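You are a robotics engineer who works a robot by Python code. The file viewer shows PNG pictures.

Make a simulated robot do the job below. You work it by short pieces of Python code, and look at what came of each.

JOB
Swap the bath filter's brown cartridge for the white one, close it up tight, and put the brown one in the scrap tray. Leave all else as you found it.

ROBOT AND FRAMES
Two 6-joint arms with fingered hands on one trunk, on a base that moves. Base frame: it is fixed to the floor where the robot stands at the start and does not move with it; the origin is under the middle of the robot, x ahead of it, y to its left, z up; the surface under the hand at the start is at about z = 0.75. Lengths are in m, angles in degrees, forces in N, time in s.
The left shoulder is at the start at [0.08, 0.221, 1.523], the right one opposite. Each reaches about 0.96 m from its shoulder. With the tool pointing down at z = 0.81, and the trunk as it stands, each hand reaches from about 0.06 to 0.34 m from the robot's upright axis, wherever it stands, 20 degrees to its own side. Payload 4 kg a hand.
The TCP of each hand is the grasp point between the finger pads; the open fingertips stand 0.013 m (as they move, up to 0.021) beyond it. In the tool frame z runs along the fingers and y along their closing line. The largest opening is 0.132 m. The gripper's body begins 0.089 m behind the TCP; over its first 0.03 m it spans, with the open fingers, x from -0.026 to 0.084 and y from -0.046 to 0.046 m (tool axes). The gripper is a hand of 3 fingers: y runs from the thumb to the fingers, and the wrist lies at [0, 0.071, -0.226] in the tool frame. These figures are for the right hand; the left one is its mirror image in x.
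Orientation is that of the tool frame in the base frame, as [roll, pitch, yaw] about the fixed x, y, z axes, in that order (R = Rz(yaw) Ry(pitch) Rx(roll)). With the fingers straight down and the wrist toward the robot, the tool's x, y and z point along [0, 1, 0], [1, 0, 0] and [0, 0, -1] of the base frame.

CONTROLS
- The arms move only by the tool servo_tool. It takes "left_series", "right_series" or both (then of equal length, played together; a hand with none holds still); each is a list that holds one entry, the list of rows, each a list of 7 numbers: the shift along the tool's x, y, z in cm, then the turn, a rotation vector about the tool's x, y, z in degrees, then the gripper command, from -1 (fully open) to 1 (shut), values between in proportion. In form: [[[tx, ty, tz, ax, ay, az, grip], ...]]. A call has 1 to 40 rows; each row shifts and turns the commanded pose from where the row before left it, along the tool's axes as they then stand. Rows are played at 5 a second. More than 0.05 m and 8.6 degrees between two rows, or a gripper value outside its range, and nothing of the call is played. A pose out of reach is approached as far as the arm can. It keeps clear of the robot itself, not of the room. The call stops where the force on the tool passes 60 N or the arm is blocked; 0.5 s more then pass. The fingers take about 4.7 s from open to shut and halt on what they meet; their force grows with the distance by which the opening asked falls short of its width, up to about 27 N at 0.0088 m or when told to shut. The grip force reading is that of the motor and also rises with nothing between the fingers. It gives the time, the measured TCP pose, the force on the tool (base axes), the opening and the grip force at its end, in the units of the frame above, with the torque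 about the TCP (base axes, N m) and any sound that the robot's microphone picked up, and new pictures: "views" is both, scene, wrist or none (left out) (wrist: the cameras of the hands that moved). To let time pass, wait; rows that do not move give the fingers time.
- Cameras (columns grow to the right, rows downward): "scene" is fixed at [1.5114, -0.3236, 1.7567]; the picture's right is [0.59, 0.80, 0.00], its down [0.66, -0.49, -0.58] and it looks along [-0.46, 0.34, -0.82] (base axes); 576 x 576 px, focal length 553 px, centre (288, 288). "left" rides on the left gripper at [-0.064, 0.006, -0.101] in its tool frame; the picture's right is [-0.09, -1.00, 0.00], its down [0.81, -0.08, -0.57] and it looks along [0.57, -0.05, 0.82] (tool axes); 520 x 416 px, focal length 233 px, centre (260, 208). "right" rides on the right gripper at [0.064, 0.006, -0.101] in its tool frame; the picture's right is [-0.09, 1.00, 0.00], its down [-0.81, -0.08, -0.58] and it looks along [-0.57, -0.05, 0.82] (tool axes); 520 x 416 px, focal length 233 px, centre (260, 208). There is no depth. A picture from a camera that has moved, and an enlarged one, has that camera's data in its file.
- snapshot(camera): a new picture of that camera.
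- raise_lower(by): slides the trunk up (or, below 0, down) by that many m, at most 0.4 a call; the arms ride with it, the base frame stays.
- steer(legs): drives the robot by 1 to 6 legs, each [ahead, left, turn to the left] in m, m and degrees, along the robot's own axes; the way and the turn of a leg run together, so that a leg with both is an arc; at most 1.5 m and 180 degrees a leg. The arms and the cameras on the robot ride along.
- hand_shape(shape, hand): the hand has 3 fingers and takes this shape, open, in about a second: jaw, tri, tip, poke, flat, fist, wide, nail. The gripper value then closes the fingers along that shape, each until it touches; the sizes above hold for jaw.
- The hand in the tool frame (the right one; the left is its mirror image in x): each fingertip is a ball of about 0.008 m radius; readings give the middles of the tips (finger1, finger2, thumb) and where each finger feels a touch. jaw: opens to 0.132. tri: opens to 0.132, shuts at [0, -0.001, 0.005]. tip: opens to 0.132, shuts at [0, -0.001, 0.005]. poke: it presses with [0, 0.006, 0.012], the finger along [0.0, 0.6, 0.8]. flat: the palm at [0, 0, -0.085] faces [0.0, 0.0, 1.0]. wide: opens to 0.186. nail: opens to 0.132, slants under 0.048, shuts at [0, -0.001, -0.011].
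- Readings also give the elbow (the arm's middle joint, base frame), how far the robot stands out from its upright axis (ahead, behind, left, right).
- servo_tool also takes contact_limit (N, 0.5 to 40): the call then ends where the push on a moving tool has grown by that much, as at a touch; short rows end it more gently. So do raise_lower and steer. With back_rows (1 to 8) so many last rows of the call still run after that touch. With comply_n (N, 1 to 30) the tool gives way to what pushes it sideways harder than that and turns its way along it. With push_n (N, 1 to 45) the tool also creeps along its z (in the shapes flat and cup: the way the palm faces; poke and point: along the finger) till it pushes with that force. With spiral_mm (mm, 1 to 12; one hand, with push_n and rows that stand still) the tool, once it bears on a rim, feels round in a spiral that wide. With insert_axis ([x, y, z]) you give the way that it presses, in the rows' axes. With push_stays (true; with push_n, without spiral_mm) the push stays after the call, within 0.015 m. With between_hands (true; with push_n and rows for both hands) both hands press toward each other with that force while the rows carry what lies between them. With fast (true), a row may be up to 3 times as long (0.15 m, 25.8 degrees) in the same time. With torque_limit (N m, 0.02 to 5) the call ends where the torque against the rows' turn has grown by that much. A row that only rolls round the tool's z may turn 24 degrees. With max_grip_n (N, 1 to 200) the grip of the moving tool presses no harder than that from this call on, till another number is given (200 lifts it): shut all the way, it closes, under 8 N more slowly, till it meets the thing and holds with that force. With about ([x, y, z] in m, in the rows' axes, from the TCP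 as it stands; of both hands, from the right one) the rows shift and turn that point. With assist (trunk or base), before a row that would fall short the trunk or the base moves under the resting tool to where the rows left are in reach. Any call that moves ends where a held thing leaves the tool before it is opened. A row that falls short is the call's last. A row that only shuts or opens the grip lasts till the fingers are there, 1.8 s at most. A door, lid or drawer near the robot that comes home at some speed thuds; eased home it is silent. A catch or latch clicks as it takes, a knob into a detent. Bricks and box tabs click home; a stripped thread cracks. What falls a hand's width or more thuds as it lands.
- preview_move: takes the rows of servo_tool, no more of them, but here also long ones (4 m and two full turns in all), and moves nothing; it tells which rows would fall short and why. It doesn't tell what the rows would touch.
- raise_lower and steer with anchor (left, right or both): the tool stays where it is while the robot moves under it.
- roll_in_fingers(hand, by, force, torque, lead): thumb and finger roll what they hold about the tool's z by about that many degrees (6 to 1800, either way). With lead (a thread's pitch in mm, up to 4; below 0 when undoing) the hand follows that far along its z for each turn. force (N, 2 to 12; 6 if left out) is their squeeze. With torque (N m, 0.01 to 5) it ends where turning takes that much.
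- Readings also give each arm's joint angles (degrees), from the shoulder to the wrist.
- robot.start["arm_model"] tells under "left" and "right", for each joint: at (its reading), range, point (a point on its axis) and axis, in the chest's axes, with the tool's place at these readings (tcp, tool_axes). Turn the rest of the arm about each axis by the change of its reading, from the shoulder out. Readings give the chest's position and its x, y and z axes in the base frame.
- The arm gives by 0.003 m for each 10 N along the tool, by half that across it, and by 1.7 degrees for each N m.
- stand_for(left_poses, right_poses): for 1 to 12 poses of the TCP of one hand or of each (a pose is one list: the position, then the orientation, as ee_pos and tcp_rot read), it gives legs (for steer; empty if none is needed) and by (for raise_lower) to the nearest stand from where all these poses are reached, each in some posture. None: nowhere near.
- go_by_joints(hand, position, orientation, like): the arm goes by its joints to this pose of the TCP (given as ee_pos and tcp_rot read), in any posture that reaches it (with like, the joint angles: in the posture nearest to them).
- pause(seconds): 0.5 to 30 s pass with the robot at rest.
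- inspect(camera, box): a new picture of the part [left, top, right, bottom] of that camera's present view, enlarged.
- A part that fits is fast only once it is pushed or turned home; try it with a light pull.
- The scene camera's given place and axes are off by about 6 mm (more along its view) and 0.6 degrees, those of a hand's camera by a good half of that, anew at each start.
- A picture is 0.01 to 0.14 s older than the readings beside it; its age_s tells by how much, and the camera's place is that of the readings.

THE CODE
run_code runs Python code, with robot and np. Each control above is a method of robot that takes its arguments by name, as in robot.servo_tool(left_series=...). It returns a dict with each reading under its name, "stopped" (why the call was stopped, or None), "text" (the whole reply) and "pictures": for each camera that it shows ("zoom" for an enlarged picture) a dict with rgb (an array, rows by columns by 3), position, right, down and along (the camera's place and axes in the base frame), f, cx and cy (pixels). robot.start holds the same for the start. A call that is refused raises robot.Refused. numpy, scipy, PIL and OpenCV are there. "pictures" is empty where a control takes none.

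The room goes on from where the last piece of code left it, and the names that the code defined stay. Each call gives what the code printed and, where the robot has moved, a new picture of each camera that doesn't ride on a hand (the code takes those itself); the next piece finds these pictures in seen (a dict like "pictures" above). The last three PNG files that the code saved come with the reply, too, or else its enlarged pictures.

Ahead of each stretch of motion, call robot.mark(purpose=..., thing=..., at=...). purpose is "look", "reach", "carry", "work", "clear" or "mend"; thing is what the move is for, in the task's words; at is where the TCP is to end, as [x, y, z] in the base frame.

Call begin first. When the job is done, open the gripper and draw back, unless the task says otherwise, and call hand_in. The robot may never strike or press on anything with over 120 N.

Request:
begin()

```text
The code runs in /workdir/runs/start0.
time_s: 0.0
left_ee_pos: [0.7282, 0.2218, 0.9923]
left_tcp_rot: [151.5, 0.0, 89.9]
left_force: [0.5, 0.3, -0.3]
left_moment: [-0.01, 0.0, -0.01]
left_opening: 0.1321
left_gripper_force: 0.2
left_shape: jaw
left_fingertips: [[-0.0121, 0.0743, 0.0048], [0.0123, 0.0747, 0.0052], [-0.0001, -0.0754, 0.0043]]
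left_joint angles: [0.0, 36.7, 0.0, 56.7, 0.0, -104.5, 0.0]
left_elbow: [0.3342, 0.22, 1.2447]
right_ee_pos: [0.6181, -0.1151, 0.9383]
right_tcp_rot: [-179.9, 0.0, 89.9]
right_force: [0.4, 0.7, -0.5]
right_moment: [0.03, 0.03, -0.01]
right_opening: 0.1319
right_gripper_force: 0.0
right_shape: jaw
right_fingertips: [[0.0126, 0.0741, 0.0051], [-0.0117, 0.0738, 0.0046], [0.0002, -0.0749, 0.004]]
right_joint angles: [-10.0, 44.6, 0.0, 32.1, 7.1, -116.0, 10.8]
right_elbow: [0.3675, -0.1702, 1.2811]
trunk travel left (down, up): [-0.775, 0.065]
robot x, y, heading: [-0.0017, -0.0003, -0.1]
stands out: [0.807, 0.29, 0.293, 0.303]
chest position: [0.0054, 0.0002, 1.5227]
chest axes: [[1.0, 0.0, -0.0037], [0.0, 1.0, -0.0003], [0.0037, 0.0003, 1.0]]
at 0 s; pictures: scene
```

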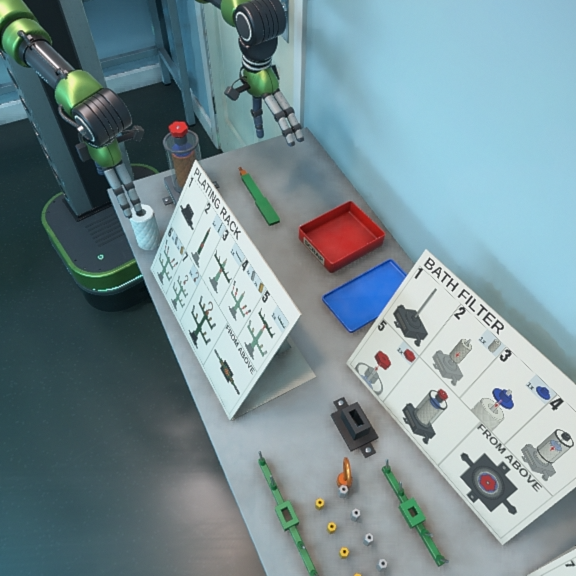

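```python
from PIL import Image
def save(p,name,scale=1):
    im=Image.fromarray(np.asarray(p['rgb']).astype(np.uint8))
    if scale!=1: im=im.resize((int(im.width*scale),int(im.height*scale)),Image.LANCZOS)
    im.save(name)
print(robot.start.keys())
print(robot.start['arm_model'])
r=robot.inspect(camera='scene',box=[340,240,576,550]); save(r['pictures']['zoom'],'a.png'); print(r['text']); print({k:(v if k!='rgb' else v.shape) for k,v in r['pictures']['zoom'].items()})
r=robot.inspect(camera='scene',box=[110,110,250,260]); save(r['pictures']['zoom'],'b.png')
```

```text
dict_keys(['stopped', 'text', 'time_s', 'left_ee_pos', 'left_tcp_rot', 'left_force', 'left_moment', 'left_opening', 'left_gripper_force', 'left_shape', 'left_fingertips', 'left_joint angles', 'left_elbow', 'right_ee_pos', 'right_tcp_rot', 'right_force', 'right_moment', 'right_opening', 'right_gripper_force', 'right_shape', 'right_fingertips', 'right_joint angles', 'right_elbow', 'trunk travel left (down, up)', 'robot x, y, heading', 'stands out', 'chest position', 'chest axes', 'pictures', 'arm_model'])
{'left': {'at': [0.0, 36.66, 0.0, 56.66, -0.01, -104.53, -0.04], 'range': [[-107.0, 107.0], [-66.0, 124.0], [0.0, 0.0], [2.0, 147.0], [-164.0, 164.0], [-115.0, 115.0], [-172.0, 172.0]], 'point': [[0.074, 0.2203, 0.1041], [0.0744, 0.2204, 0.0005], [0.1419, 0.2204, -0.0895], [0.3297, 0.2204, -0.2767], [0.4413, 0.2204, -0.3079], [0.6734, 0.2204, -0.2935], [0.6601, 0.2205, -0.3622]], 'axis': [[-0.0037, -0.0003, 1.0], [-0.0001, -1.0, -0.0003], [0.0, 0.0, 0.0], [-0.0001, -1.0, -0.0003], [-0.9981, 0.0001, -0.0617], [0.0, -1.0, -0.0005], [0.1907, -0.0005, 0.9817]], 'slides': [False, False, False, False, False, False, False], 'tcp': [0.721, 0.2205, -0.5251], 'tool_axes': [[0.0007, 1.0, 0.0004], [0.8746, -0.0008,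 0.4849], [0.4849, 0.0, -0.8746]]}, 'right': {'at': [-9.97, 44.62, 0.0, 32.13, 7.09, -116.01, 10.81], 'range': [[-107.0, 107.0], [-66.0, 124.0], [0.0, 0.0], [2.0, 147.0], [-164.0, 164.0], [-115.0, 115.0], [-172.0, 172.0]], 'point': [[0.074, -0.2213, 0.104], [0.0744, -0.2213, 0.0004], [0.1525, -0.2076, -0.0794], [0.3613, -0.1709, -0.2388], [0.4579, -0.154, -0.3005], [0.681, -0.1147, -0.3529], [0.6363, -0.1147, -0.4068]], 'axis': [[0.0037, 0.0003, -1.0], [0.1732, -0.9849, 0.0003], [0.0, 0.0, 0.0], [0.1732, -0.9849, 0.0003], [0.9595, 0.1687, -0.2256], [0.1445, -0.9822, -0.1199], [-0.6381, 0.0001, -0.7699]], 'slides': [False, False, False, False, False, False, False], 'tcp': [0.6117, -0.1147, -0.579], 'tool_axes': [[0.0, 1.0, 0.0002], [1.0, 0.0, 0.0061], [0.0061, 0.0002, -1.0]]}}
1.86 times; it has an f, cx and cy of its own
{'position': array([ 1.5114, -0.3236,  1.7567]), 'right': array([0.595 , 0.8037, 0.    ]), 'down': array([ 0.6558, -0.4855, -0.5782]), 'along': array([-0.4647,  0.344 , -0.8159]), 'f': 1028.1, 'cx': 40.9, 'cy': 89.2, 'age_s': 0.101, 'rgb': (576, 576, 3)}
at 0 s; pictures: a.png, b.png
```

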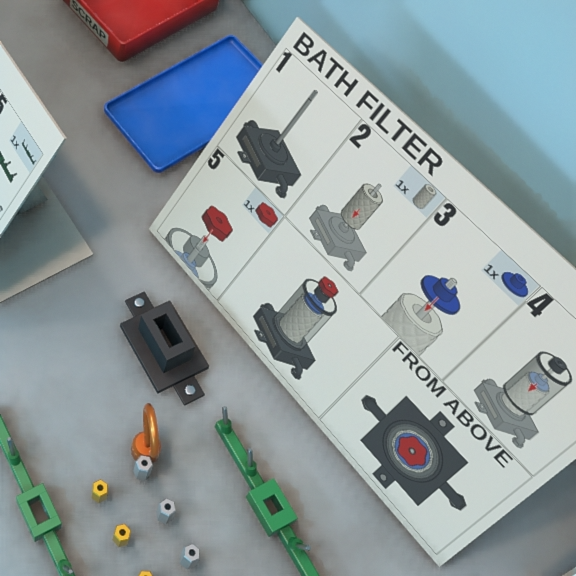

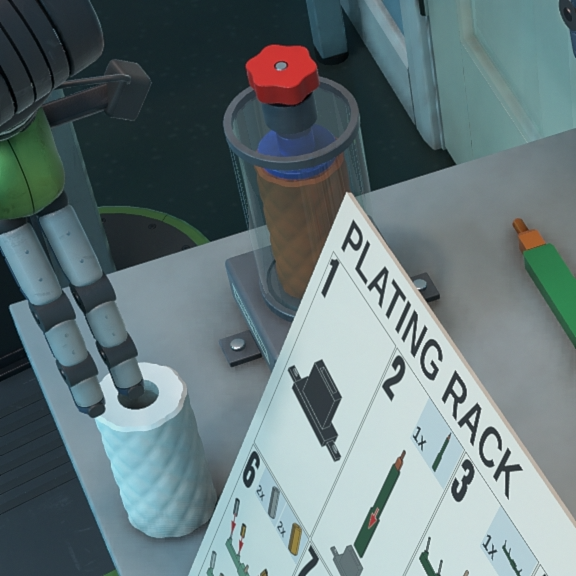

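```python
r=robot.inspect(camera='scene',box=[345,320,465,440]); save(r['pictures']['zoom'],'a.png',1.6)
r=robot.inspect(camera='scene',box=[456,360,576,480]); save(r['pictures']['zoom'],'b.png',1.6)
r=robot.inspect(camera='scene',box=[385,270,505,390]); save(r['pictures']['zoom'],'c.png',1.6)
```

```text
at 0 s; pictures: a.png, b.png, c.png
```

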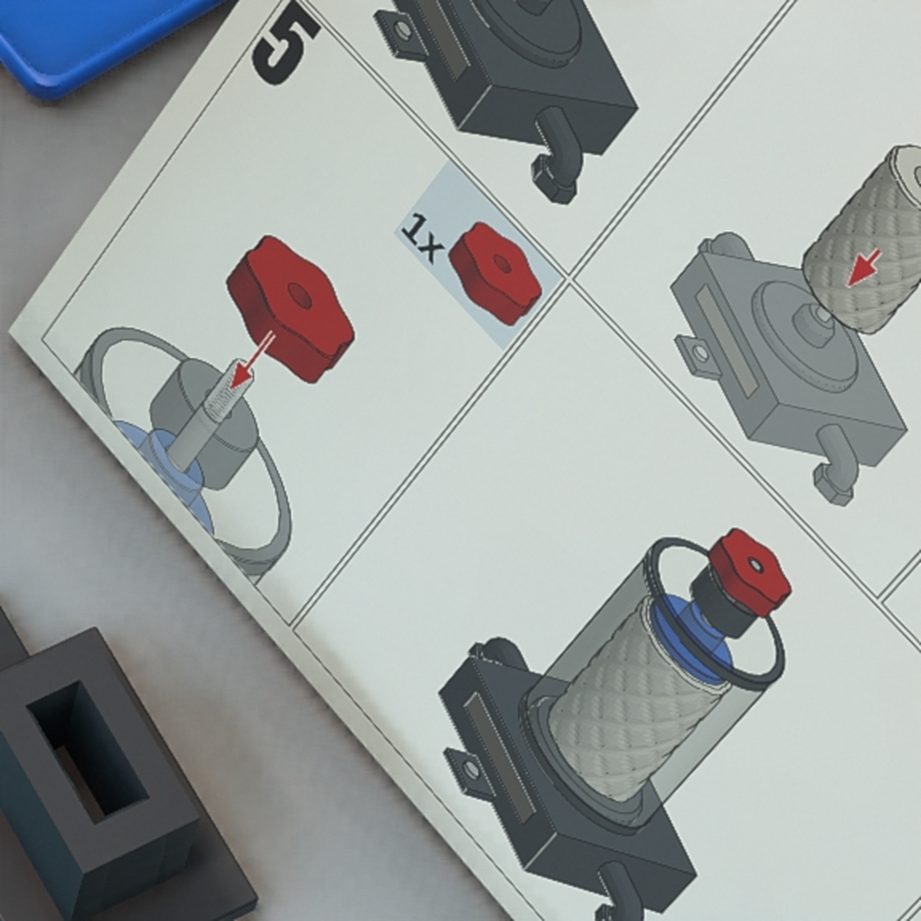

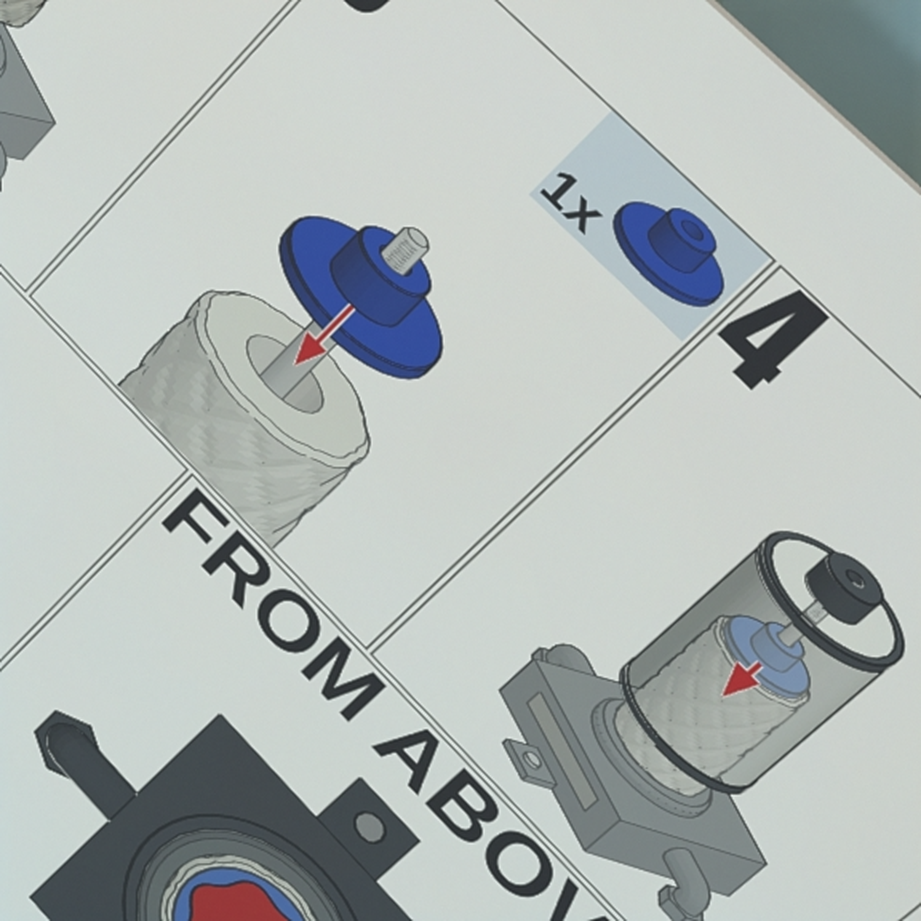

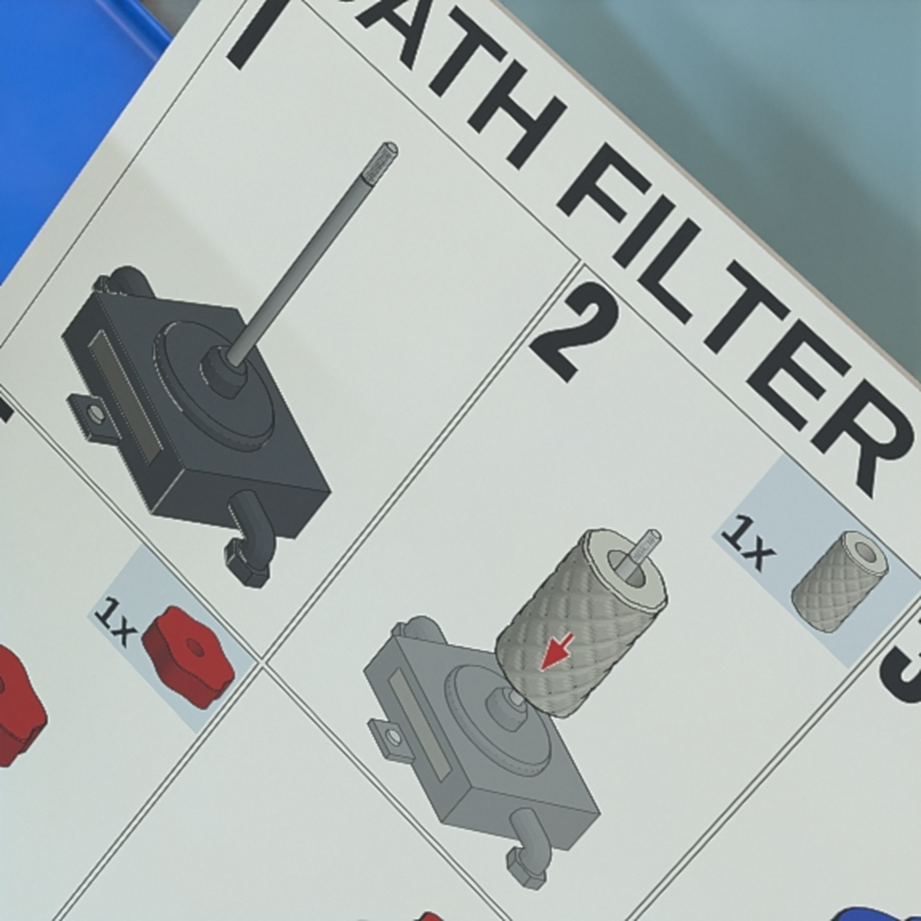

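```python
L0=robot.snapshot(camera='left')['pictures']['left']; save(L0,'a.png',2)
R0=robot.snapshot(camera='right')['pictures']['right']; save(R0,'b.png',2)
S0=robot.snapshot(camera='scene')['pictures']['scene']; save(S0,'c.png',2)
for p in (L0,R0,S0): print({k:(v if k!='rgb' else v.shape) for k,v in p.items()})
```

```text
{'position': array([0.6875, 0.1569, 1.083 ]), 'right': array([-0.8741, -0.0927, -0.4767]), 'down': array([-0.3425,  0.8136,  0.4699]), 'along': array([ 0.3444,  0.574 , -0.7429]), 'f': 232.6, 'cx': 260.0, 'cy': 208.0, 'age_s': 0.024, 'rgb': (416, 520, 3)}
{'position': array([ 0.6247, -0.0493,  1.039 ]), 'right': array([ 0.9957, -0.093 , -0.0013]), 'down': array([-0.0753, -0.8138,  0.5763]), 'along': array([-0.0546, -0.5737, -0.8173]), 'f': 232.6, 'cx': 260.0, 'cy': 208.0, 'age_s': 0.029, 'rgb': (416, 520, 3)}
{'position': array([ 1.5114, -0.3236,  1.7567]), 'right': array([0.595 , 0.8037, 0.    ]), 'down': array([ 0.6558, -0.4855, -0.5782]), 'along': array([-0.4647,  0.344 , -0.8159]), 'f': 553.3, 'cx': 288.0, 'cy': 288.0, 'age_s': 0.101, 'rgb': (576, 576, 3)}
at 0 s; pictures: a.png, b.png, c.png
```

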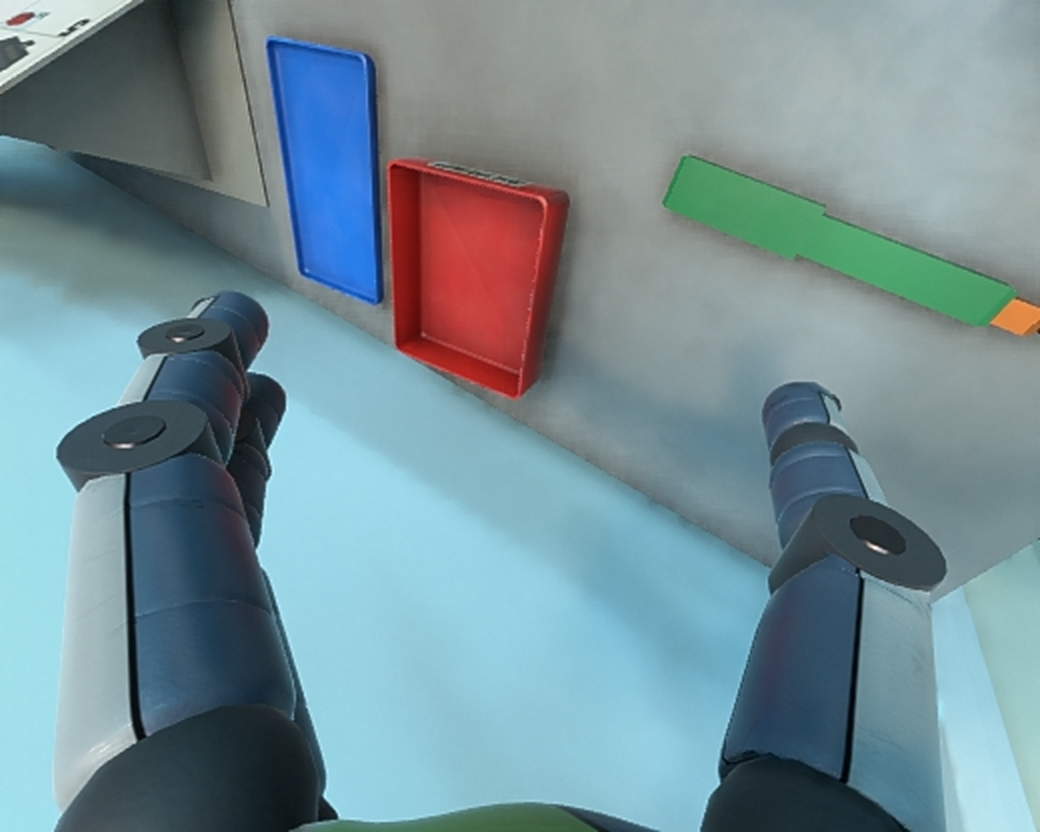

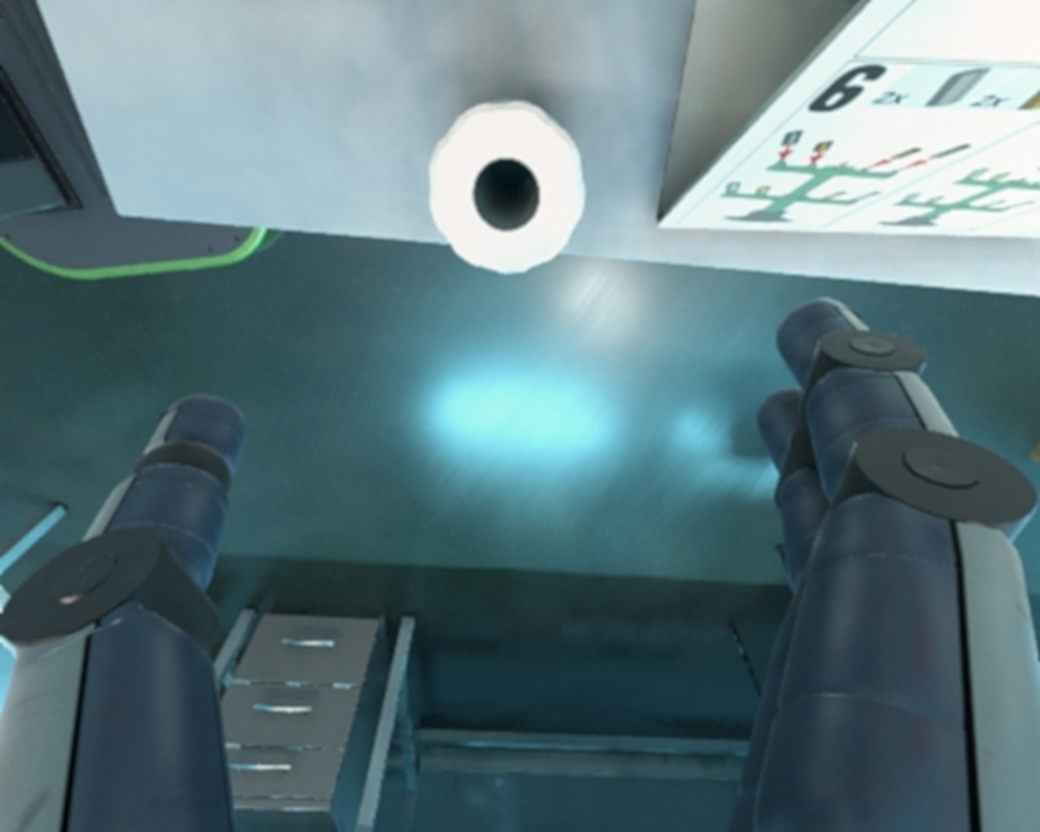

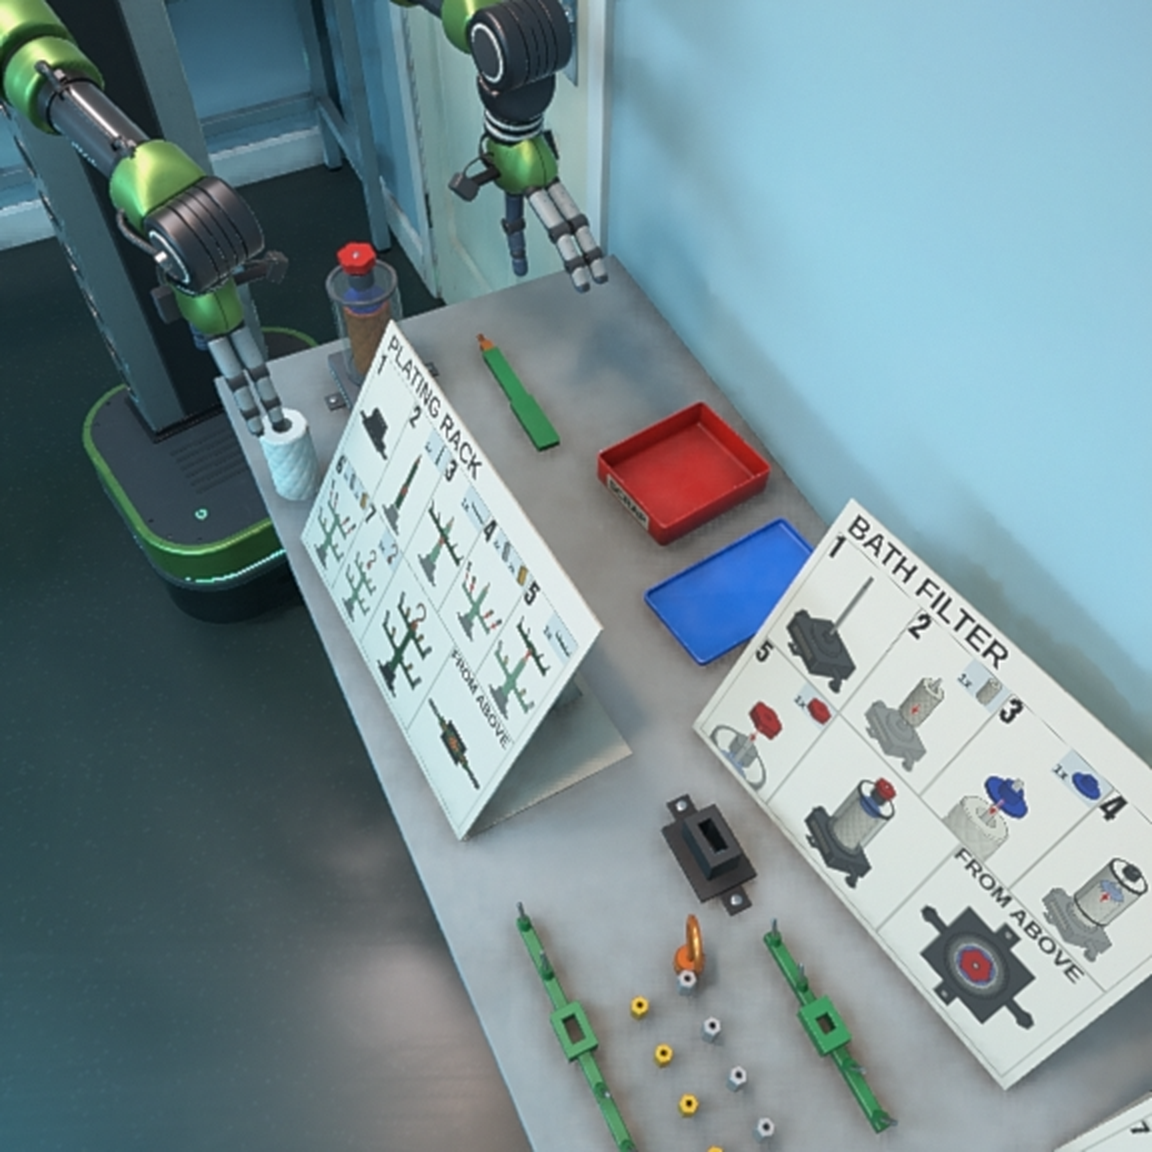

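```python
from scipy.spatial.transform import Rotation as Rot
np.set_printoptions(precision=4,suppress=True)
def ray(p,u,v):
    d=np.array(p['along'])+np.array(p['right'])*(u-p['cx'])/p['f']+np.array(p['down'])*(v-p['cy'])/p['f']
    return np.array(p['position']),d/np.linalg.norm(d)
def onz(p,u,v,z):
    o,d=ray(p,u,v); return o+d*(z-o[2])/d[2]
def proj(p,X):
    d=np.asarray(X)-np.array(p['position']); a=d@np.array(p['along'])
    return np.stack([p['cx']+p['f']*(d@np.array(p['right']))/a,p['cy']+p['f']*(d@np.array(p['down']))/a],-1)
def tri(*rs):
    A=np.zeros((3,3));b=np.zeros(3)
    for o,d in rs:
        M=np.eye(3)-np.outer(d,d);A+=M;b+=M@o
    X=np.linalg.solve(A,b)
    return X,[np.linalg.norm(np.cross(X-o,d)) for o,d in rs]
print('table corner near right',tri(ray(S0,108,189.5),ray(R0,59,107.5)))
print('table corner near left',tri(ray(S0,306,128),ray(L0,467,301)))
print('white top',tri(ray(S0,110-5+137/576*150,110+397/576*150),ray(R0,253,97)))
print('board corner',tri(ray(S0,150.5,269),ray(R0,329.5,113)))
for n,(u,v) in dict(corner=(108,189.5),cornerL=(306,128),stick0=(240,168),stick1=(275,223),tray0=(304,247),tray1=(332,272),tray2=(384,240),blue0=(323,300),blue1=(351,333),blue2=(390,261),board0=(150.5,269),board1=(232,419),board2=(316,376),bolt0=(167,200),bolt1=(215,184),white=(148,243)).items():
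    print(n,onz(S0,u,v,0.75))
z=robot.inspect(camera='scene',box=[135,115,231,211])['pictures']['zoom']; Z0=z; save(z,'a.png',2)
z=robot.inspect(camera='scene',box=[100,170,196,266])['pictures']['zoom']; Z1=z; save(z,'b.png',2)
```

```text
table corner near right (array([ 0.3831, -0.0842,  0.732 ]), [np.float64(0.01103331180466986), np.float64(0.01103331180467005)])
table corner near left (array([0.4205, 0.546 , 0.6338]), [np.float64(0.011154434527864101), np.float64(0.011154434527864165)])
white top (array([ 0.6168, -0.0811,  0.8309]), [np.float64(0.003232183048107728), np.float64(0.0032321830481076967)])
board corner (array([ 0.7023, -0.1217,  0.7445]), [np.float64(0.0030700400026231075), np.float64(0.0030700400026231482)])
corner [ 0.4171 -0.085   0.75  ]
cornerL [0.526  0.4687 0.75  ]
stick0 [0.5513 0.2298 0.75  ]
stick1 [0.7635 0.1907 0.75  ]
tray0 [0.8654 0.2015 0.75  ]
tray1 [0.9617 0.2079 0.75  ]
tray2 [0.9614 0.3673 0.75  ]
blue0 [1.0097 0.1434 0.75  ]
blue1 [1.1105 0.1384 0.75  ]
blue2 [1.0168 0.3357 0.75  ]
board0 [ 0.7083 -0.1201  0.75  ]
board1 [ 1.1208 -0.1675  0.75  ]
board2 [1.1452 0.0173 0.75  ]
bolt0 [0.5392 0.0177 0.75  ]
bolt1 [0.5627 0.145  0.75  ]
white [ 0.636  -0.0878  0.75  ]
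at 0 s; pictures: a.png, b.png
```

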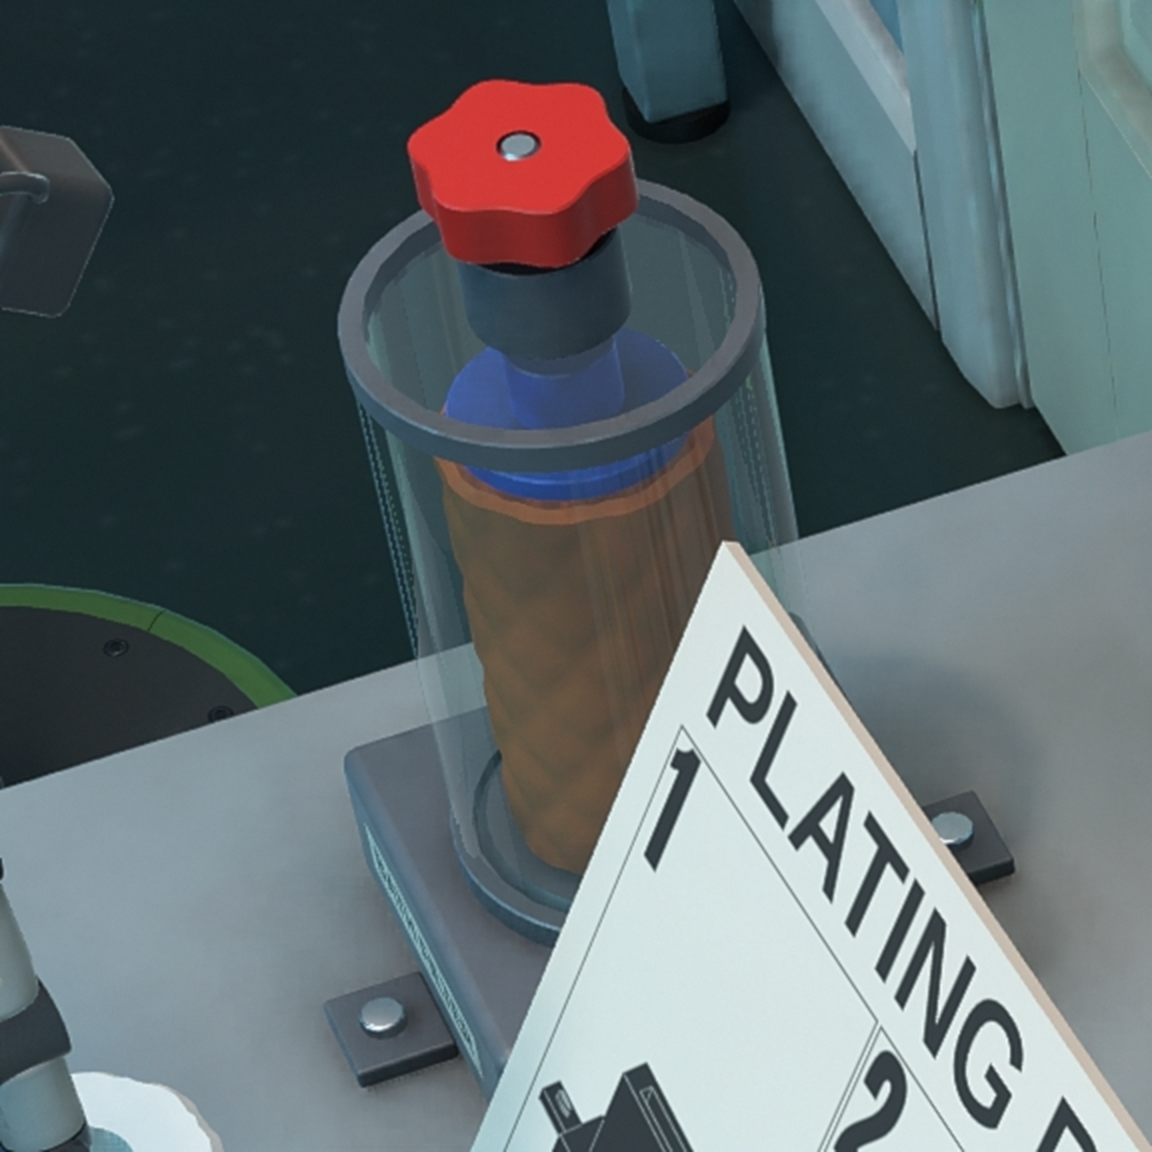

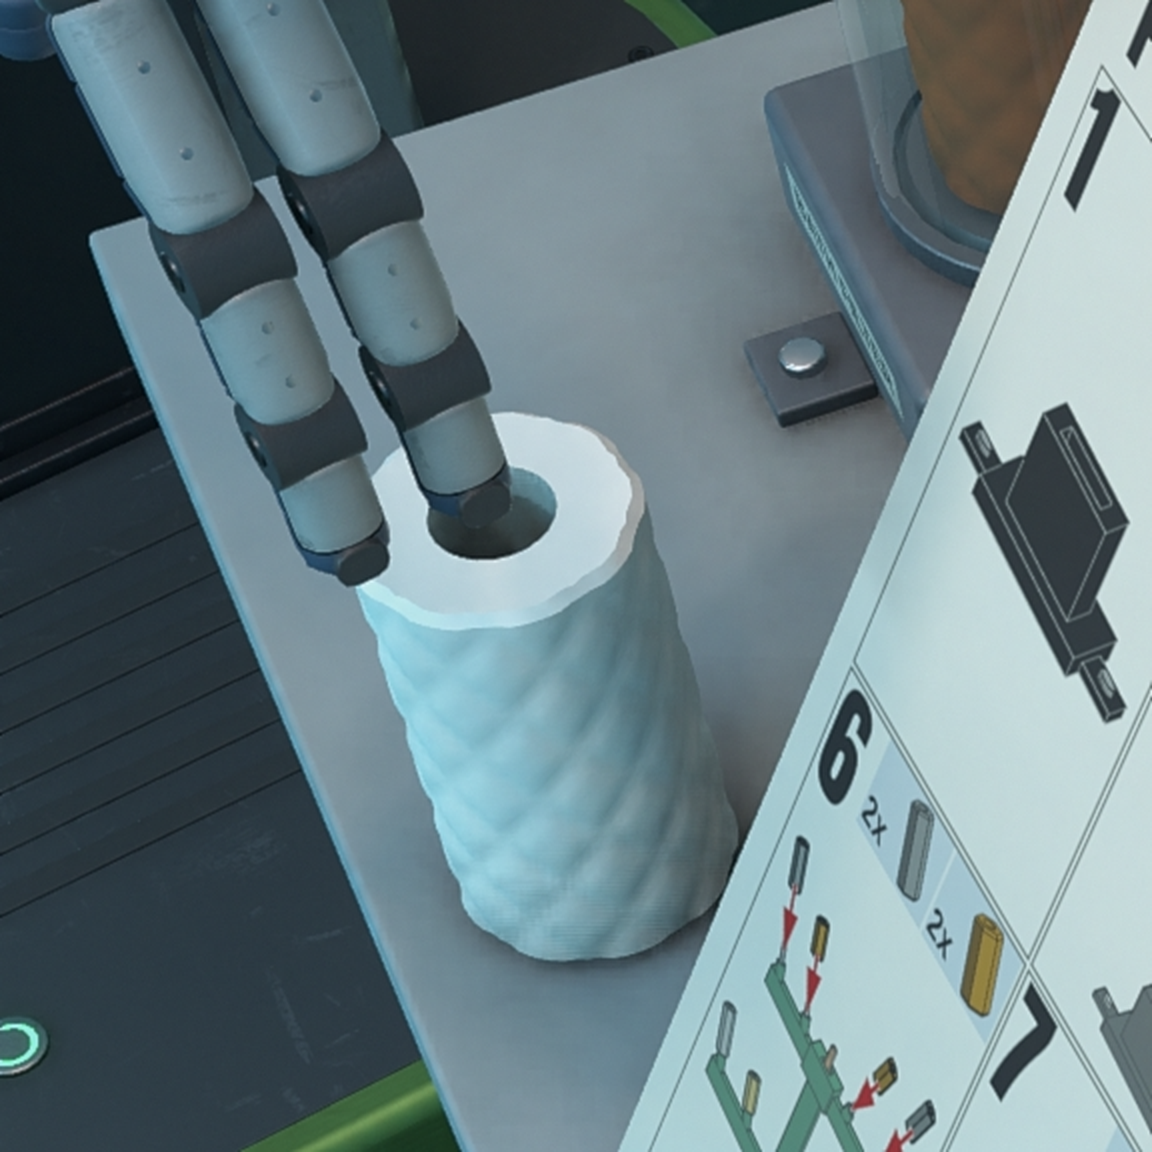

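```python
def Rm(rpy): return Rot.from_euler('xyz',rpy,degrees=True).as_matrix()
st=robot.start
for h in('left','right'):
    P=np.array(st[h+'_ee_pos']);R=Rm(st[h+'_tcp_rot'])
    for t in st[h+'_fingertips']:
        X=P+R@np.array(t); print(h,X,proj(S0,X),proj(Z1,X)*2)
b0=onz(Z0,383/2,1016/2,0.757);b1=onz(Z0,951/2,828/2,0.757)
print(b0,b1,(b0+b1)/2,np.linalg.norm(b1-b0))
c=(b0+b1)/2
def zat(p,u,v,xy):
    o,d=ray(p,u,v); t=((np.array(xy)[:2]-o[:2])@d[:2])/(d[:2]@d[:2]); X=o+t*d; return X,t
for n,(u,v) in dict(rodtop=(518,146),bowltop=(551,313),captop=(569,405),carttop=(575,430)).items():
    X,t=zat(Z0,u/2,v/2,c); print(n,X,t, 'mm/px2',t/Z0['f']/2*1000)
print('white top',tri(ray(Z1,492/2,512/2),ray(R0,253,97)))
print('white bottom',onz(Z1,600/2,858/2,0.75))
for h in (0.83,0.84,0.85):
    print(h,onz(R0,253,97,h),np.linalg.norm(onz(R0,215,95,h)-onz(R0,292,95,h)),np.linalg.norm(onz(R0,237,97,h)-onz(R0,270,97,h)),onz(Z1,246,256,h),np.linalg.norm(onz(Z1,177,275,h)-onz(Z1,322,247,h)))
z=robot.inspect(camera='scene',box=[225,70,321,166])['pictures']['zoom']; Z2=z; save(z,'a.png',2)
P=np.array(st['left_ee_pos']);R=Rm(st['left_tcp_rot'])
print([proj(Z2,P+R@np.array(t))*2 for t in st['left_fingertips']])
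z=robot.inspect(camera='scene',box=[280,190,430,340])['pictures']['zoom']; Z3=z; save(z,'b.png',2)
```

```text
left [0.7958 0.2096 1.0235] [289.3487 136.9038] [2272.1849 -397.2641]
left [0.7964 0.234  1.0234] [299.1769 132.4102] [2390.1314 -451.1903]
left [0.664  0.2218 0.9525] [258.553  129.0256] [1902.6147 -491.8083]
right [ 0.6922 -0.1026  0.9331] [136.1206 205.5058] [433.3377 426.0105]
right [ 0.6919 -0.1269  0.9336] [125.2057 210.4459] [302.351  485.2949]
right [ 0.5432 -0.1148  0.9344] [ 98.6052 166.9618] [-16.8748 -36.5456]
[0.5449 0.0158 0.757 ] [0.5682 0.1402 0.757 ] [0.5565 0.078  0.757 ] 0.12663513951972832
rodtop [0.5567 0.0783 0.957 ] 1.3086648144653084 mm/px2 0.1970880744676669
bowltop [0.5567 0.0783 0.9179] 1.332890535948596 mm/px2 0.20073652649828255
captop [0.5566 0.0782 0.8955] 1.3470882596944078 mm/px2 0.20287473790578434
carttop [0.5567 0.0784 0.8893] 1.3510837912529066 mm/px2 0.2034764745862811
white top (array([ 0.6171, -0.0804,  0.833 ]), [np.float64(0.0036451384794083867), np.float64(0.0036451384794083572)])
white bottom [ 0.6347 -0.0817  0.75  ]
0.83 [ 0.6154 -0.0842  0.83  ] 0.0630603587738962 0.027148477891902417 [ 0.6163 -0.0765  0.83  ] 0.054562566467189315
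0.84 [ 0.6158 -0.0826  0.84  ] 0.06004311672729829 0.025849507657840127 [ 0.6259 -0.0791  0.84  ] 0.053973782972345355
0.85 [ 0.6163 -0.0809  0.85  ] 0.05702587468070039 0.02455053742377784 [ 0.6356 -0.0818  0.85  ] 0.05338499947750137
[array([772.1849, 802.7359]), array([890.1314, 748.8097]), array([402.6147, 708.1917])]
at 0 s; pictures: a.png, b.png
```

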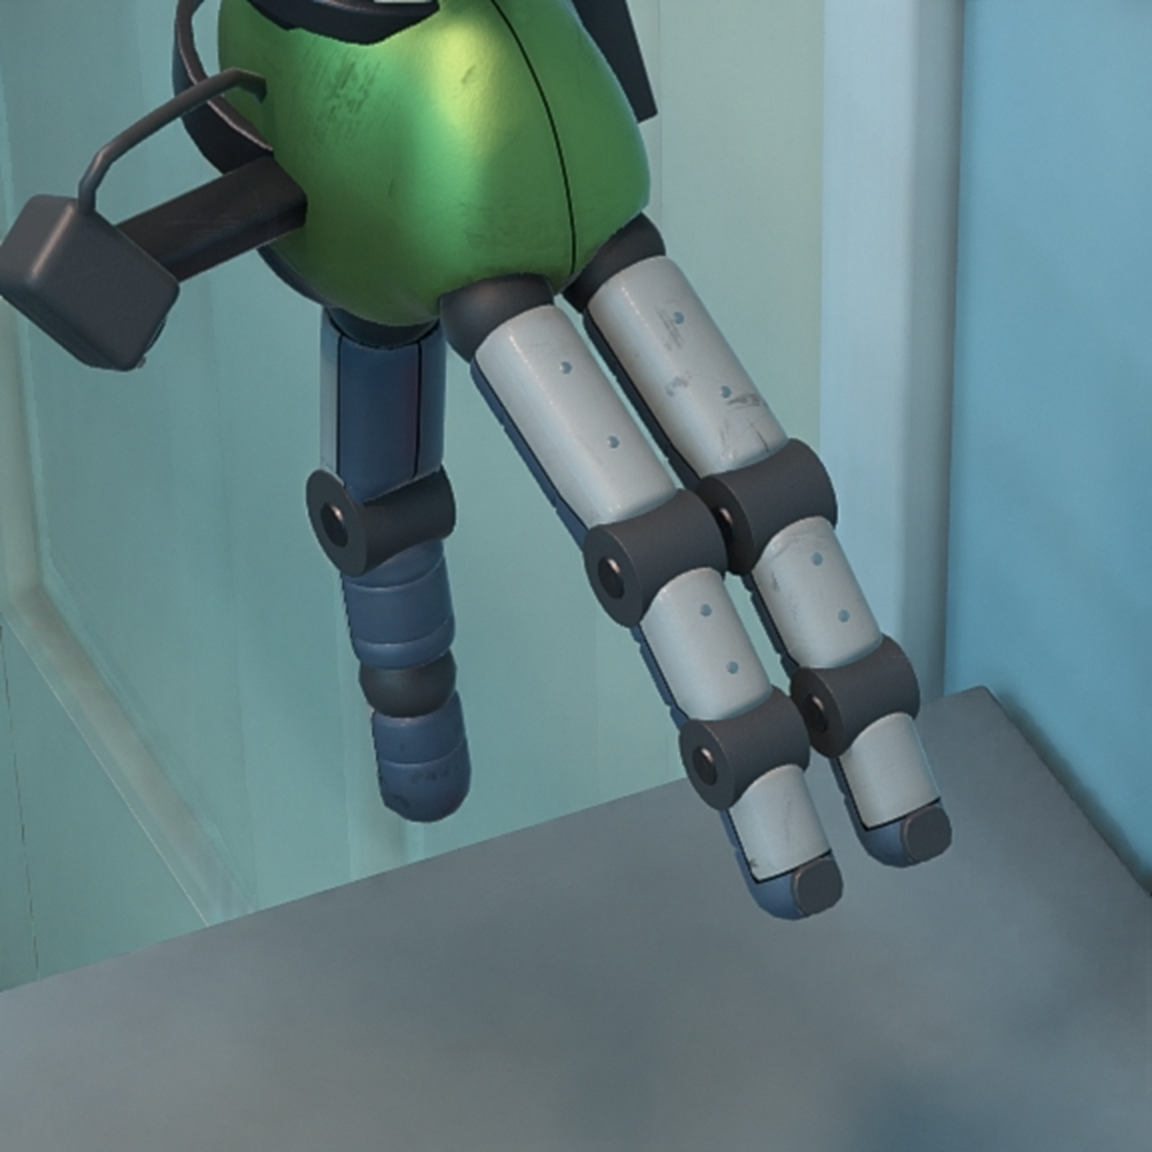

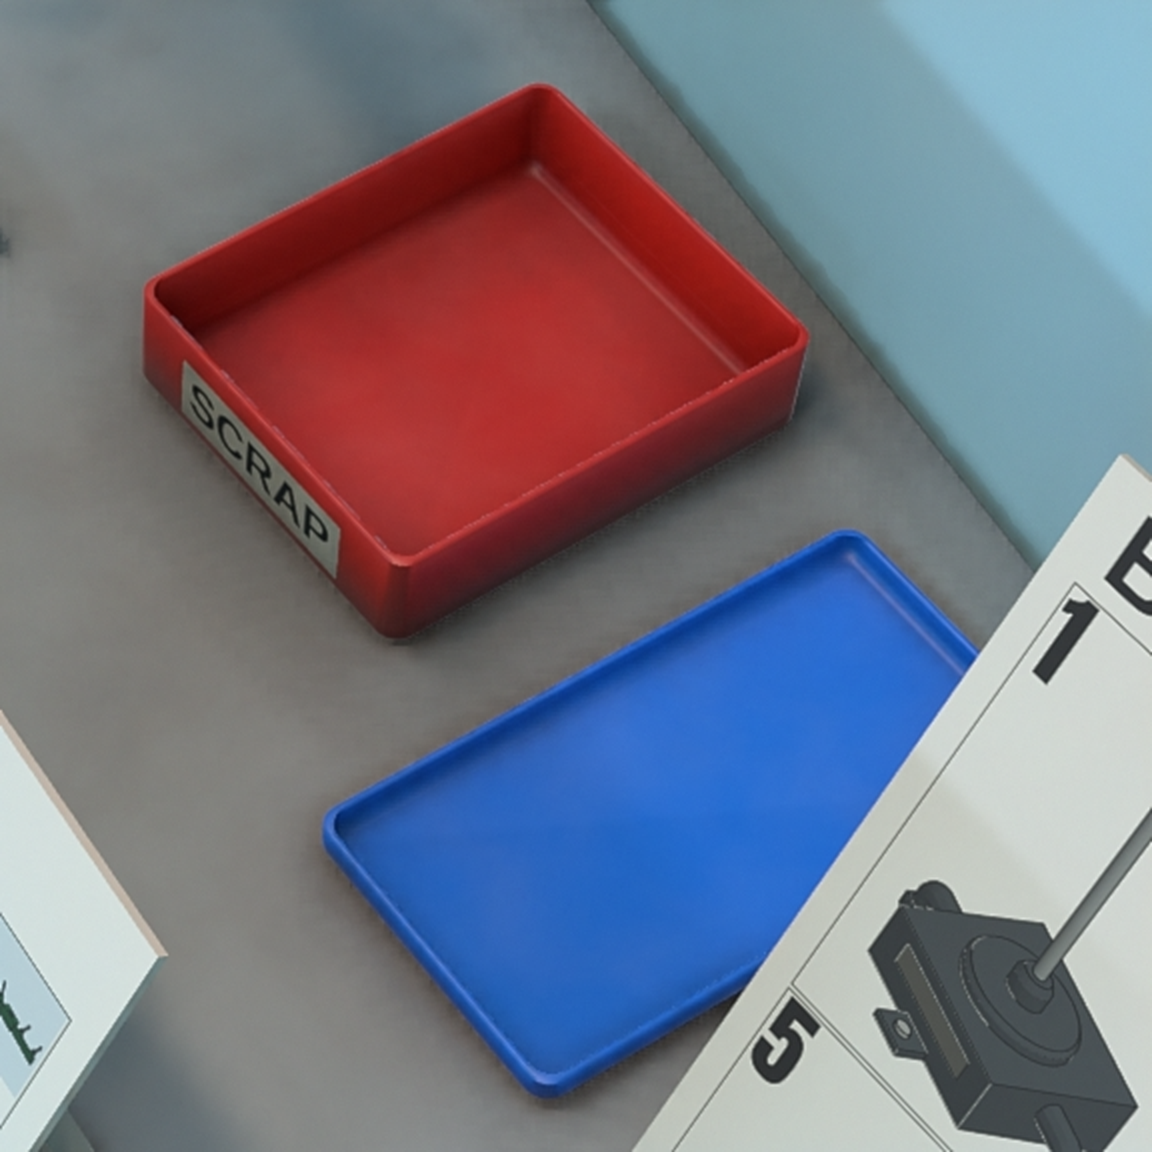

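```python
from scipy.optimize import least_squares
AM=robot.start['arm_model']
def fk_chest(h,q,allp=False):
    m=AM[h]; R=np.eye(3); t=np.zeros(3); pts=[]
    for i in range(7):
        a=np.array(m['axis'][i]); p=np.array(m['point'][i]); pts.append(R@p+t)
        if np.linalg.norm(a)<0.5: continue
        Ri=Rot.from_rotvec(a/np.linalg.norm(a)*np.radians(q[i]-m['at'][i])).as_matrix()
        t=t+R@(p-Ri@p); R=R@Ri
    P=R@np.array(m['tcp'])+t; T=R@np.array(m['tool_axes']).T
    return (P,T,np.array(pts)) if allp else (P,T)
state=dict(robot.start)
def chest(dz=0): return np.array(state['chest position'])+[0,0,dz],np.array(state['chest axes']).T
def fk(h,q,dz=0):
    c,A=chest(dz); P,T,pts=fk_chest(h,q,True); return c+A@P,A@T,c+pts@A.T
for h in('left','right'):
    P,T,pts=fk(h,st[h+'_joint angles']); print(P,st[h+'_ee_pos']); print(T,Rm(st[h+'_tcp_rot'])); print(pts)
idx=[0,1,3,4,5,6]
def ik(h,P,R,q0,dz=0):
    rg=np.array(AM[h]['range'])[idx]
    def f(x):
        q=np.zeros(7);q[idx]=x; p,T,_=fk(h,q,dz)
        return np.r_[(p-P)*1000,Rot.from_matrix(T@R.T).as_rotvec()*300]
    x0=np.clip(np.array(q0,float)[idx],rg[:,0]+.01,rg[:,1]-.01)
    s=least_squares(f,x0,bounds=(rg[:,0],rg[:,1]),max_nfev=60)
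    q=np.zeros(7);q[idx]=s.x; return q,np.linalg.norm(s.fun)
def Rdown(yaw): return Rm([180,0,yaw])
import time
t0=time.time()
for h in('left','right'):
  for zz in (0.95,1.13):
    for sgn in (1,-1):
        q=st[h+'_joint angles']
        print(h,zz,sgn)
        for yaw in range(90,90+sgn*361,sgn*30):
            q,e=ik(h,np.array([0.56,0.075,zz]),Rdown(yaw),q)
            print('  ',yaw,np.round(q),round(e,1))
print(time.time()-t0)
```

```text
[0.7251 0.2206 0.9956] [0.7282, 0.2218, 0.9923]
[[ 0.      0.8755  0.4833]
 [ 1.     -0.      0.    ]
 [ 0.0001  0.4833 -0.8755]] [[ 0.0017  0.8788  0.4772]
 [ 1.     -0.0015 -0.0008]
 [ 0.      0.4772 -0.8788]]
[[0.0798 0.2205 1.6265]
 [0.0798 0.2206 1.5229]
 [0.147  0.2206 1.4327]
 [0.3343 0.2205 1.2449]
 [0.4458 0.2205 1.2134]
 [0.6779 0.2205 1.2273]
 [0.6645 0.2206 1.1586]]
[ 0.6146 -0.1144  0.9411] [0.6181, -0.1151, 0.9383]
[[-0.0006  1.      0.0017]
 [ 1.      0.0006  0.0001]
 [ 0.0001  0.0017 -1.    ]] [[ 0.0017  1.     -0.0017]
 [ 1.     -0.0017  0.    ]
 [-0.     -0.0017 -1.    ]]
[[ 0.0798 -0.2211  1.6265]
 [ 0.0798 -0.2211  1.5229]
 [ 0.1576 -0.2074  1.4428]
 [ 0.3657 -0.1706  1.2825]
 [ 0.462  -0.1537  1.2204]
 [ 0.6849 -0.1143  1.1669]
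 [ 0.6399 -0.1144  1.1132]]
left 0.95 1
   90 [ -15.   45.    0.   29.   11. -115.   16.] 38.2
   120 [ -12.   30.    0.   58.   29. -115.   49.] 19.5
   150 [  -9.   23.    0.   71.   39. -106.   76.] 0.0
   180 [ -9.  16.   0.  80.  39. -89. 101.] 0.0
   210 [-11.  11.   0.  88.  31. -73. 128.] 0.0
   240 [-15.   8.   0.  91.  11. -61. 163.] 0.0
   270 [ -8.   6.   0.  91.  11. -56. 172.] 98.2
   300 [  3.  -1.   0.  90.  23. -41. 172.] 219.7
   330 [-25.  17.   0.  79. 140.  92.  82.] 0.0
   360 [-24.  23.   0.  70. 142. 108. 107.] 0.0
   390 [-21.  31.   0.  54. 153. 115. 135.] 24.7
   420 [-19.  44.   0.  31. 164. 115. 164.] 58.2
   450 [-14.  42.   0.  34. 164. 115. 172.] 162.8
left 0.95 -1
   90 [ -15.   45.    0.   29.   11. -115.   16.] 38.2
   60 [ -18.   45.    0.   27.   -8. -115.  -12.] 38.2
   30 [ -21.   31.    0.   54.  -27. -115.  -45.] 24.7
   0 [ -24.   23.    0.   70.  -38. -108.  -73.] 0.0
   -30 [-25.  17.   0.  79. -40. -92. -98.] 0.0
   -60 [ -23.   12.    0.   87.  -32.  -74. -125.] 0.0
   -90 [ -20.    8.    0.   91.  -14.  -62. -158.] 0.0
   -120 [ -25.    6.    0.   92.  -10.  -57. -172.] 82.3
   -150 [ -36.    0.    0.   90.  -21.  -44. -172.] 205.4
   -180 [  -9.   16.    0.   80. -141.   89.  -79.] 0.0
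   -210 [  -9.   23.    0.   71. -141.  106. -104.] 0.0
   -240 [ -12.   30.    0.   58. -151.  115. -131.] 19.5
   -270 [ -14.   43.    0.   31. -164.  115. -161.] 49.0
left 1.13 1
   90 [ -15.   70.    0.    2.   11. -115.   18.] 112.8
   120 [ -12.   72.    0.    2.   27. -115.   45.] 111.5
   150 [  -9.   72.    0.    2.   38. -105.   69.] 133.5
   180 [ -8.  71.   0.   2.  41. -90.  93.] 161.7
   210 [-10.  72.   0.   2.  34. -73. 121.] 189.0
   240 [-14.  72.   0.   2.  13. -61. 159.] 206.3
   270 [-10.  71.   0.   2.  11. -57. 172.] 230.9
   300 [ -1.  67.   0.   2.  22. -50. 172.] 307.7
   330 [  4.  55.   0.   2.  47. -26. 172.] 397.9
   360 [-24.  72.   0.   2. 143. 107. 114.] 130.2
   390 [-21.  71.   0.   2. 154. 115. 138.] 110.3
   420 [-19.  70.   0.   2. 164. 115. 163.] 120.9
   450 [-14.  70.   0.   2. 164. 115. 172.] 195.5
left 1.13 -1
   90 [ -15.   70.    0.    2.   11. -115.   18.] 112.8
   60 [ -18.   70.    0.    2.   -9. -115.  -14.] 113.6
   30 [ -21.   71.    0.    2.  -26. -115.  -42.] 110.3
   0 [ -24.   72.    0.    2.  -37. -107.  -66.] 130.3
   -30 [-25.  71.   0.   2. -41. -92. -90.] 158.1
   -60 [ -24.   72.    0.    2.  -36.  -75. -117.] 186.0
   -90 [ -20.   72.    0.    2.  -17.  -62. -154.] 205.1
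   -120 [ -23.   72.    0.    2.  -10.  -58. -172.] 224.4
   -150 [ -31.   68.    0.    2.  -20.  -52. -172.] 296.6
   -180 [ -38.   58.    0.    2.  -41.  -33. -172.] 387.6
   -210 [  -9.   72.    0.    2. -142.  105. -111.] 133.5
   -240 [ -12.   72.    0.    2. -153.  115. -135.] 111.4
   -270 [ -15.   70.    0.    2. -164.  115. -160.] 116.4
right 0.95 1
   90 [ -28.   48.    0.   26.   19. -110.   29.] 0.0
   120 [ -31.   56.    0.   12.    1. -107.    1.] 2.0
   150 [ -35.   49.    0.   24.  -17. -110.  -26.] 0.0
   180 [ -37.   40.    0.   42.  -32. -106.  -55.] 0.0
   210 [-39.  32.   0.  56. -40. -94. -82.] 0.0
   240 [ -38.   25.    0.   68.  -38.  -78. -109.] 0.0
   270 [ -36.   20.    0.   76.  -25.  -63. -139.] 0.0
   300 [ -34.   18.    0.   78.   -6.  -56. -172.] 18.7
   330 [ -43.   16.    0.   76.  -15.  -48. -172.] 149.5
   360 [ -25.   57.    0.    2. -134.   58.  -90.] 70.6
   390 [ -24.   58.    0.    2. -138.   76. -112.] 43.8
   420 [ -26.   59.    0.    2. -148.   89. -133.] 19.4
   450 [ -28.   48.    0.   27. -161.  110. -151.] 0.0
right 0.95 -1
   90 [ -28.   48.    0.   26.   19. -110.   29.] 0.0
   60 [ -26.   39.    0.   44.   33. -105.   58.] 0.0
   30 [-24.  31.   0.  58.  40. -93.  85.] 0.0
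   0 [-25.  24.   0.  69.  37. -77. 112.] 0.0
   -30 [-28.  19.   0.  76.  23. -62. 143.] 0.0
   -60 [-29.  17.   0.  78.   7. -55. 172.] 33.3
   -90 [-20.  15.   0.  75.  16. -47. 172.] 163.3
   -120 [-39.  57.   0.   2. 134.  61.  93.] 67.8
   -150 [-39.  58.   0.   2. 139.  77. 114.] 40.9
   -180 [-37.  59.   0.   2. 149.  91. 135.] 17.1
   -210 [-35.  49.   0.  24. 163. 110. 154.] 0.0
   -240 [-33.  46.   0.  30. 164. 115. 172.] 96.5
   -270 [-27.  44.   0.  35. 164. 115. 172.] 224.2
right 1.13 1
   90 [ -29.   73.    0.    2.   20. -115.   31.] 57.9
   120 [ -32.   73.    0.    2.    1. -115.    2.] 63.4
   150 [ -34.   73.    0.    2.  -18. -115.  -28.] 58.1
   180 [ -37.   74.    0.    2.  -32. -109.  -54.] 71.7
   210 [-39.  73.   0.   2. -40. -95. -78.] 97.4
   240 [ -39.   73.    0.    2.  -40.  -79. -103.] 126.1
   270 [ -36.   73.    0.    2.  -28.  -63. -134.] 150.3
   300 [ -33.   74.    0.    2.   -6.  -54. -172.] 161.6
   330 [ -41.   72.    0.    2.  -16.  -50. -172.] 219.3
   360 [ -48.   65.    0.    2.  -31.  -39. -172.] 316.7
   390 [ -24.   73.    0.    2. -140.   93.  -99.] 100.6
   420 [ -26.   74.    0.    2. -147.  108. -123.] 74.2
   450 [ -29.   73.    0.    2. -160.  115. -149.] 58.0
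right 1.13 -1
   90 [ -29.   73.    0.    2.   20. -115.   31.] 57.9
   60 [ -26.   74.    0.    2.   33. -107.   57.] 74.2
   30 [-24.  73.   0.   2.  40. -93.  81.] 100.5
   0 [-25.  73.   0.   2.  39. -77. 106.] 129.1
   -30 [-27.  73.   0.   2.  26. -61. 138.] 152.2
   -60 [-29.  73.   0.   2.   7. -54. 172.] 163.9
   -90 [-21.  71.   0.   2.  17. -50. 172.] 229.1
   -120 [-14.  64.   0.   2.  33. -36. 172.] 327.6
   -150 [-39.  73.   0.   2. 140.  95. 102.] 97.5
   -180 [-37.  74.   0.   2. 148. 109. 126.] 71.7
   -210 [-34.  73.   0.   2. 162. 115. 152.] 58.2
   -240 [-33.  72.   0.   2. 164. 115. 172.] 114.3
   -270 [-27.  73.   0.   2. 164. 115. 172.] 233.7
1.6505146026611328
at 0 s; pictures: none, as the robot has not moved
```

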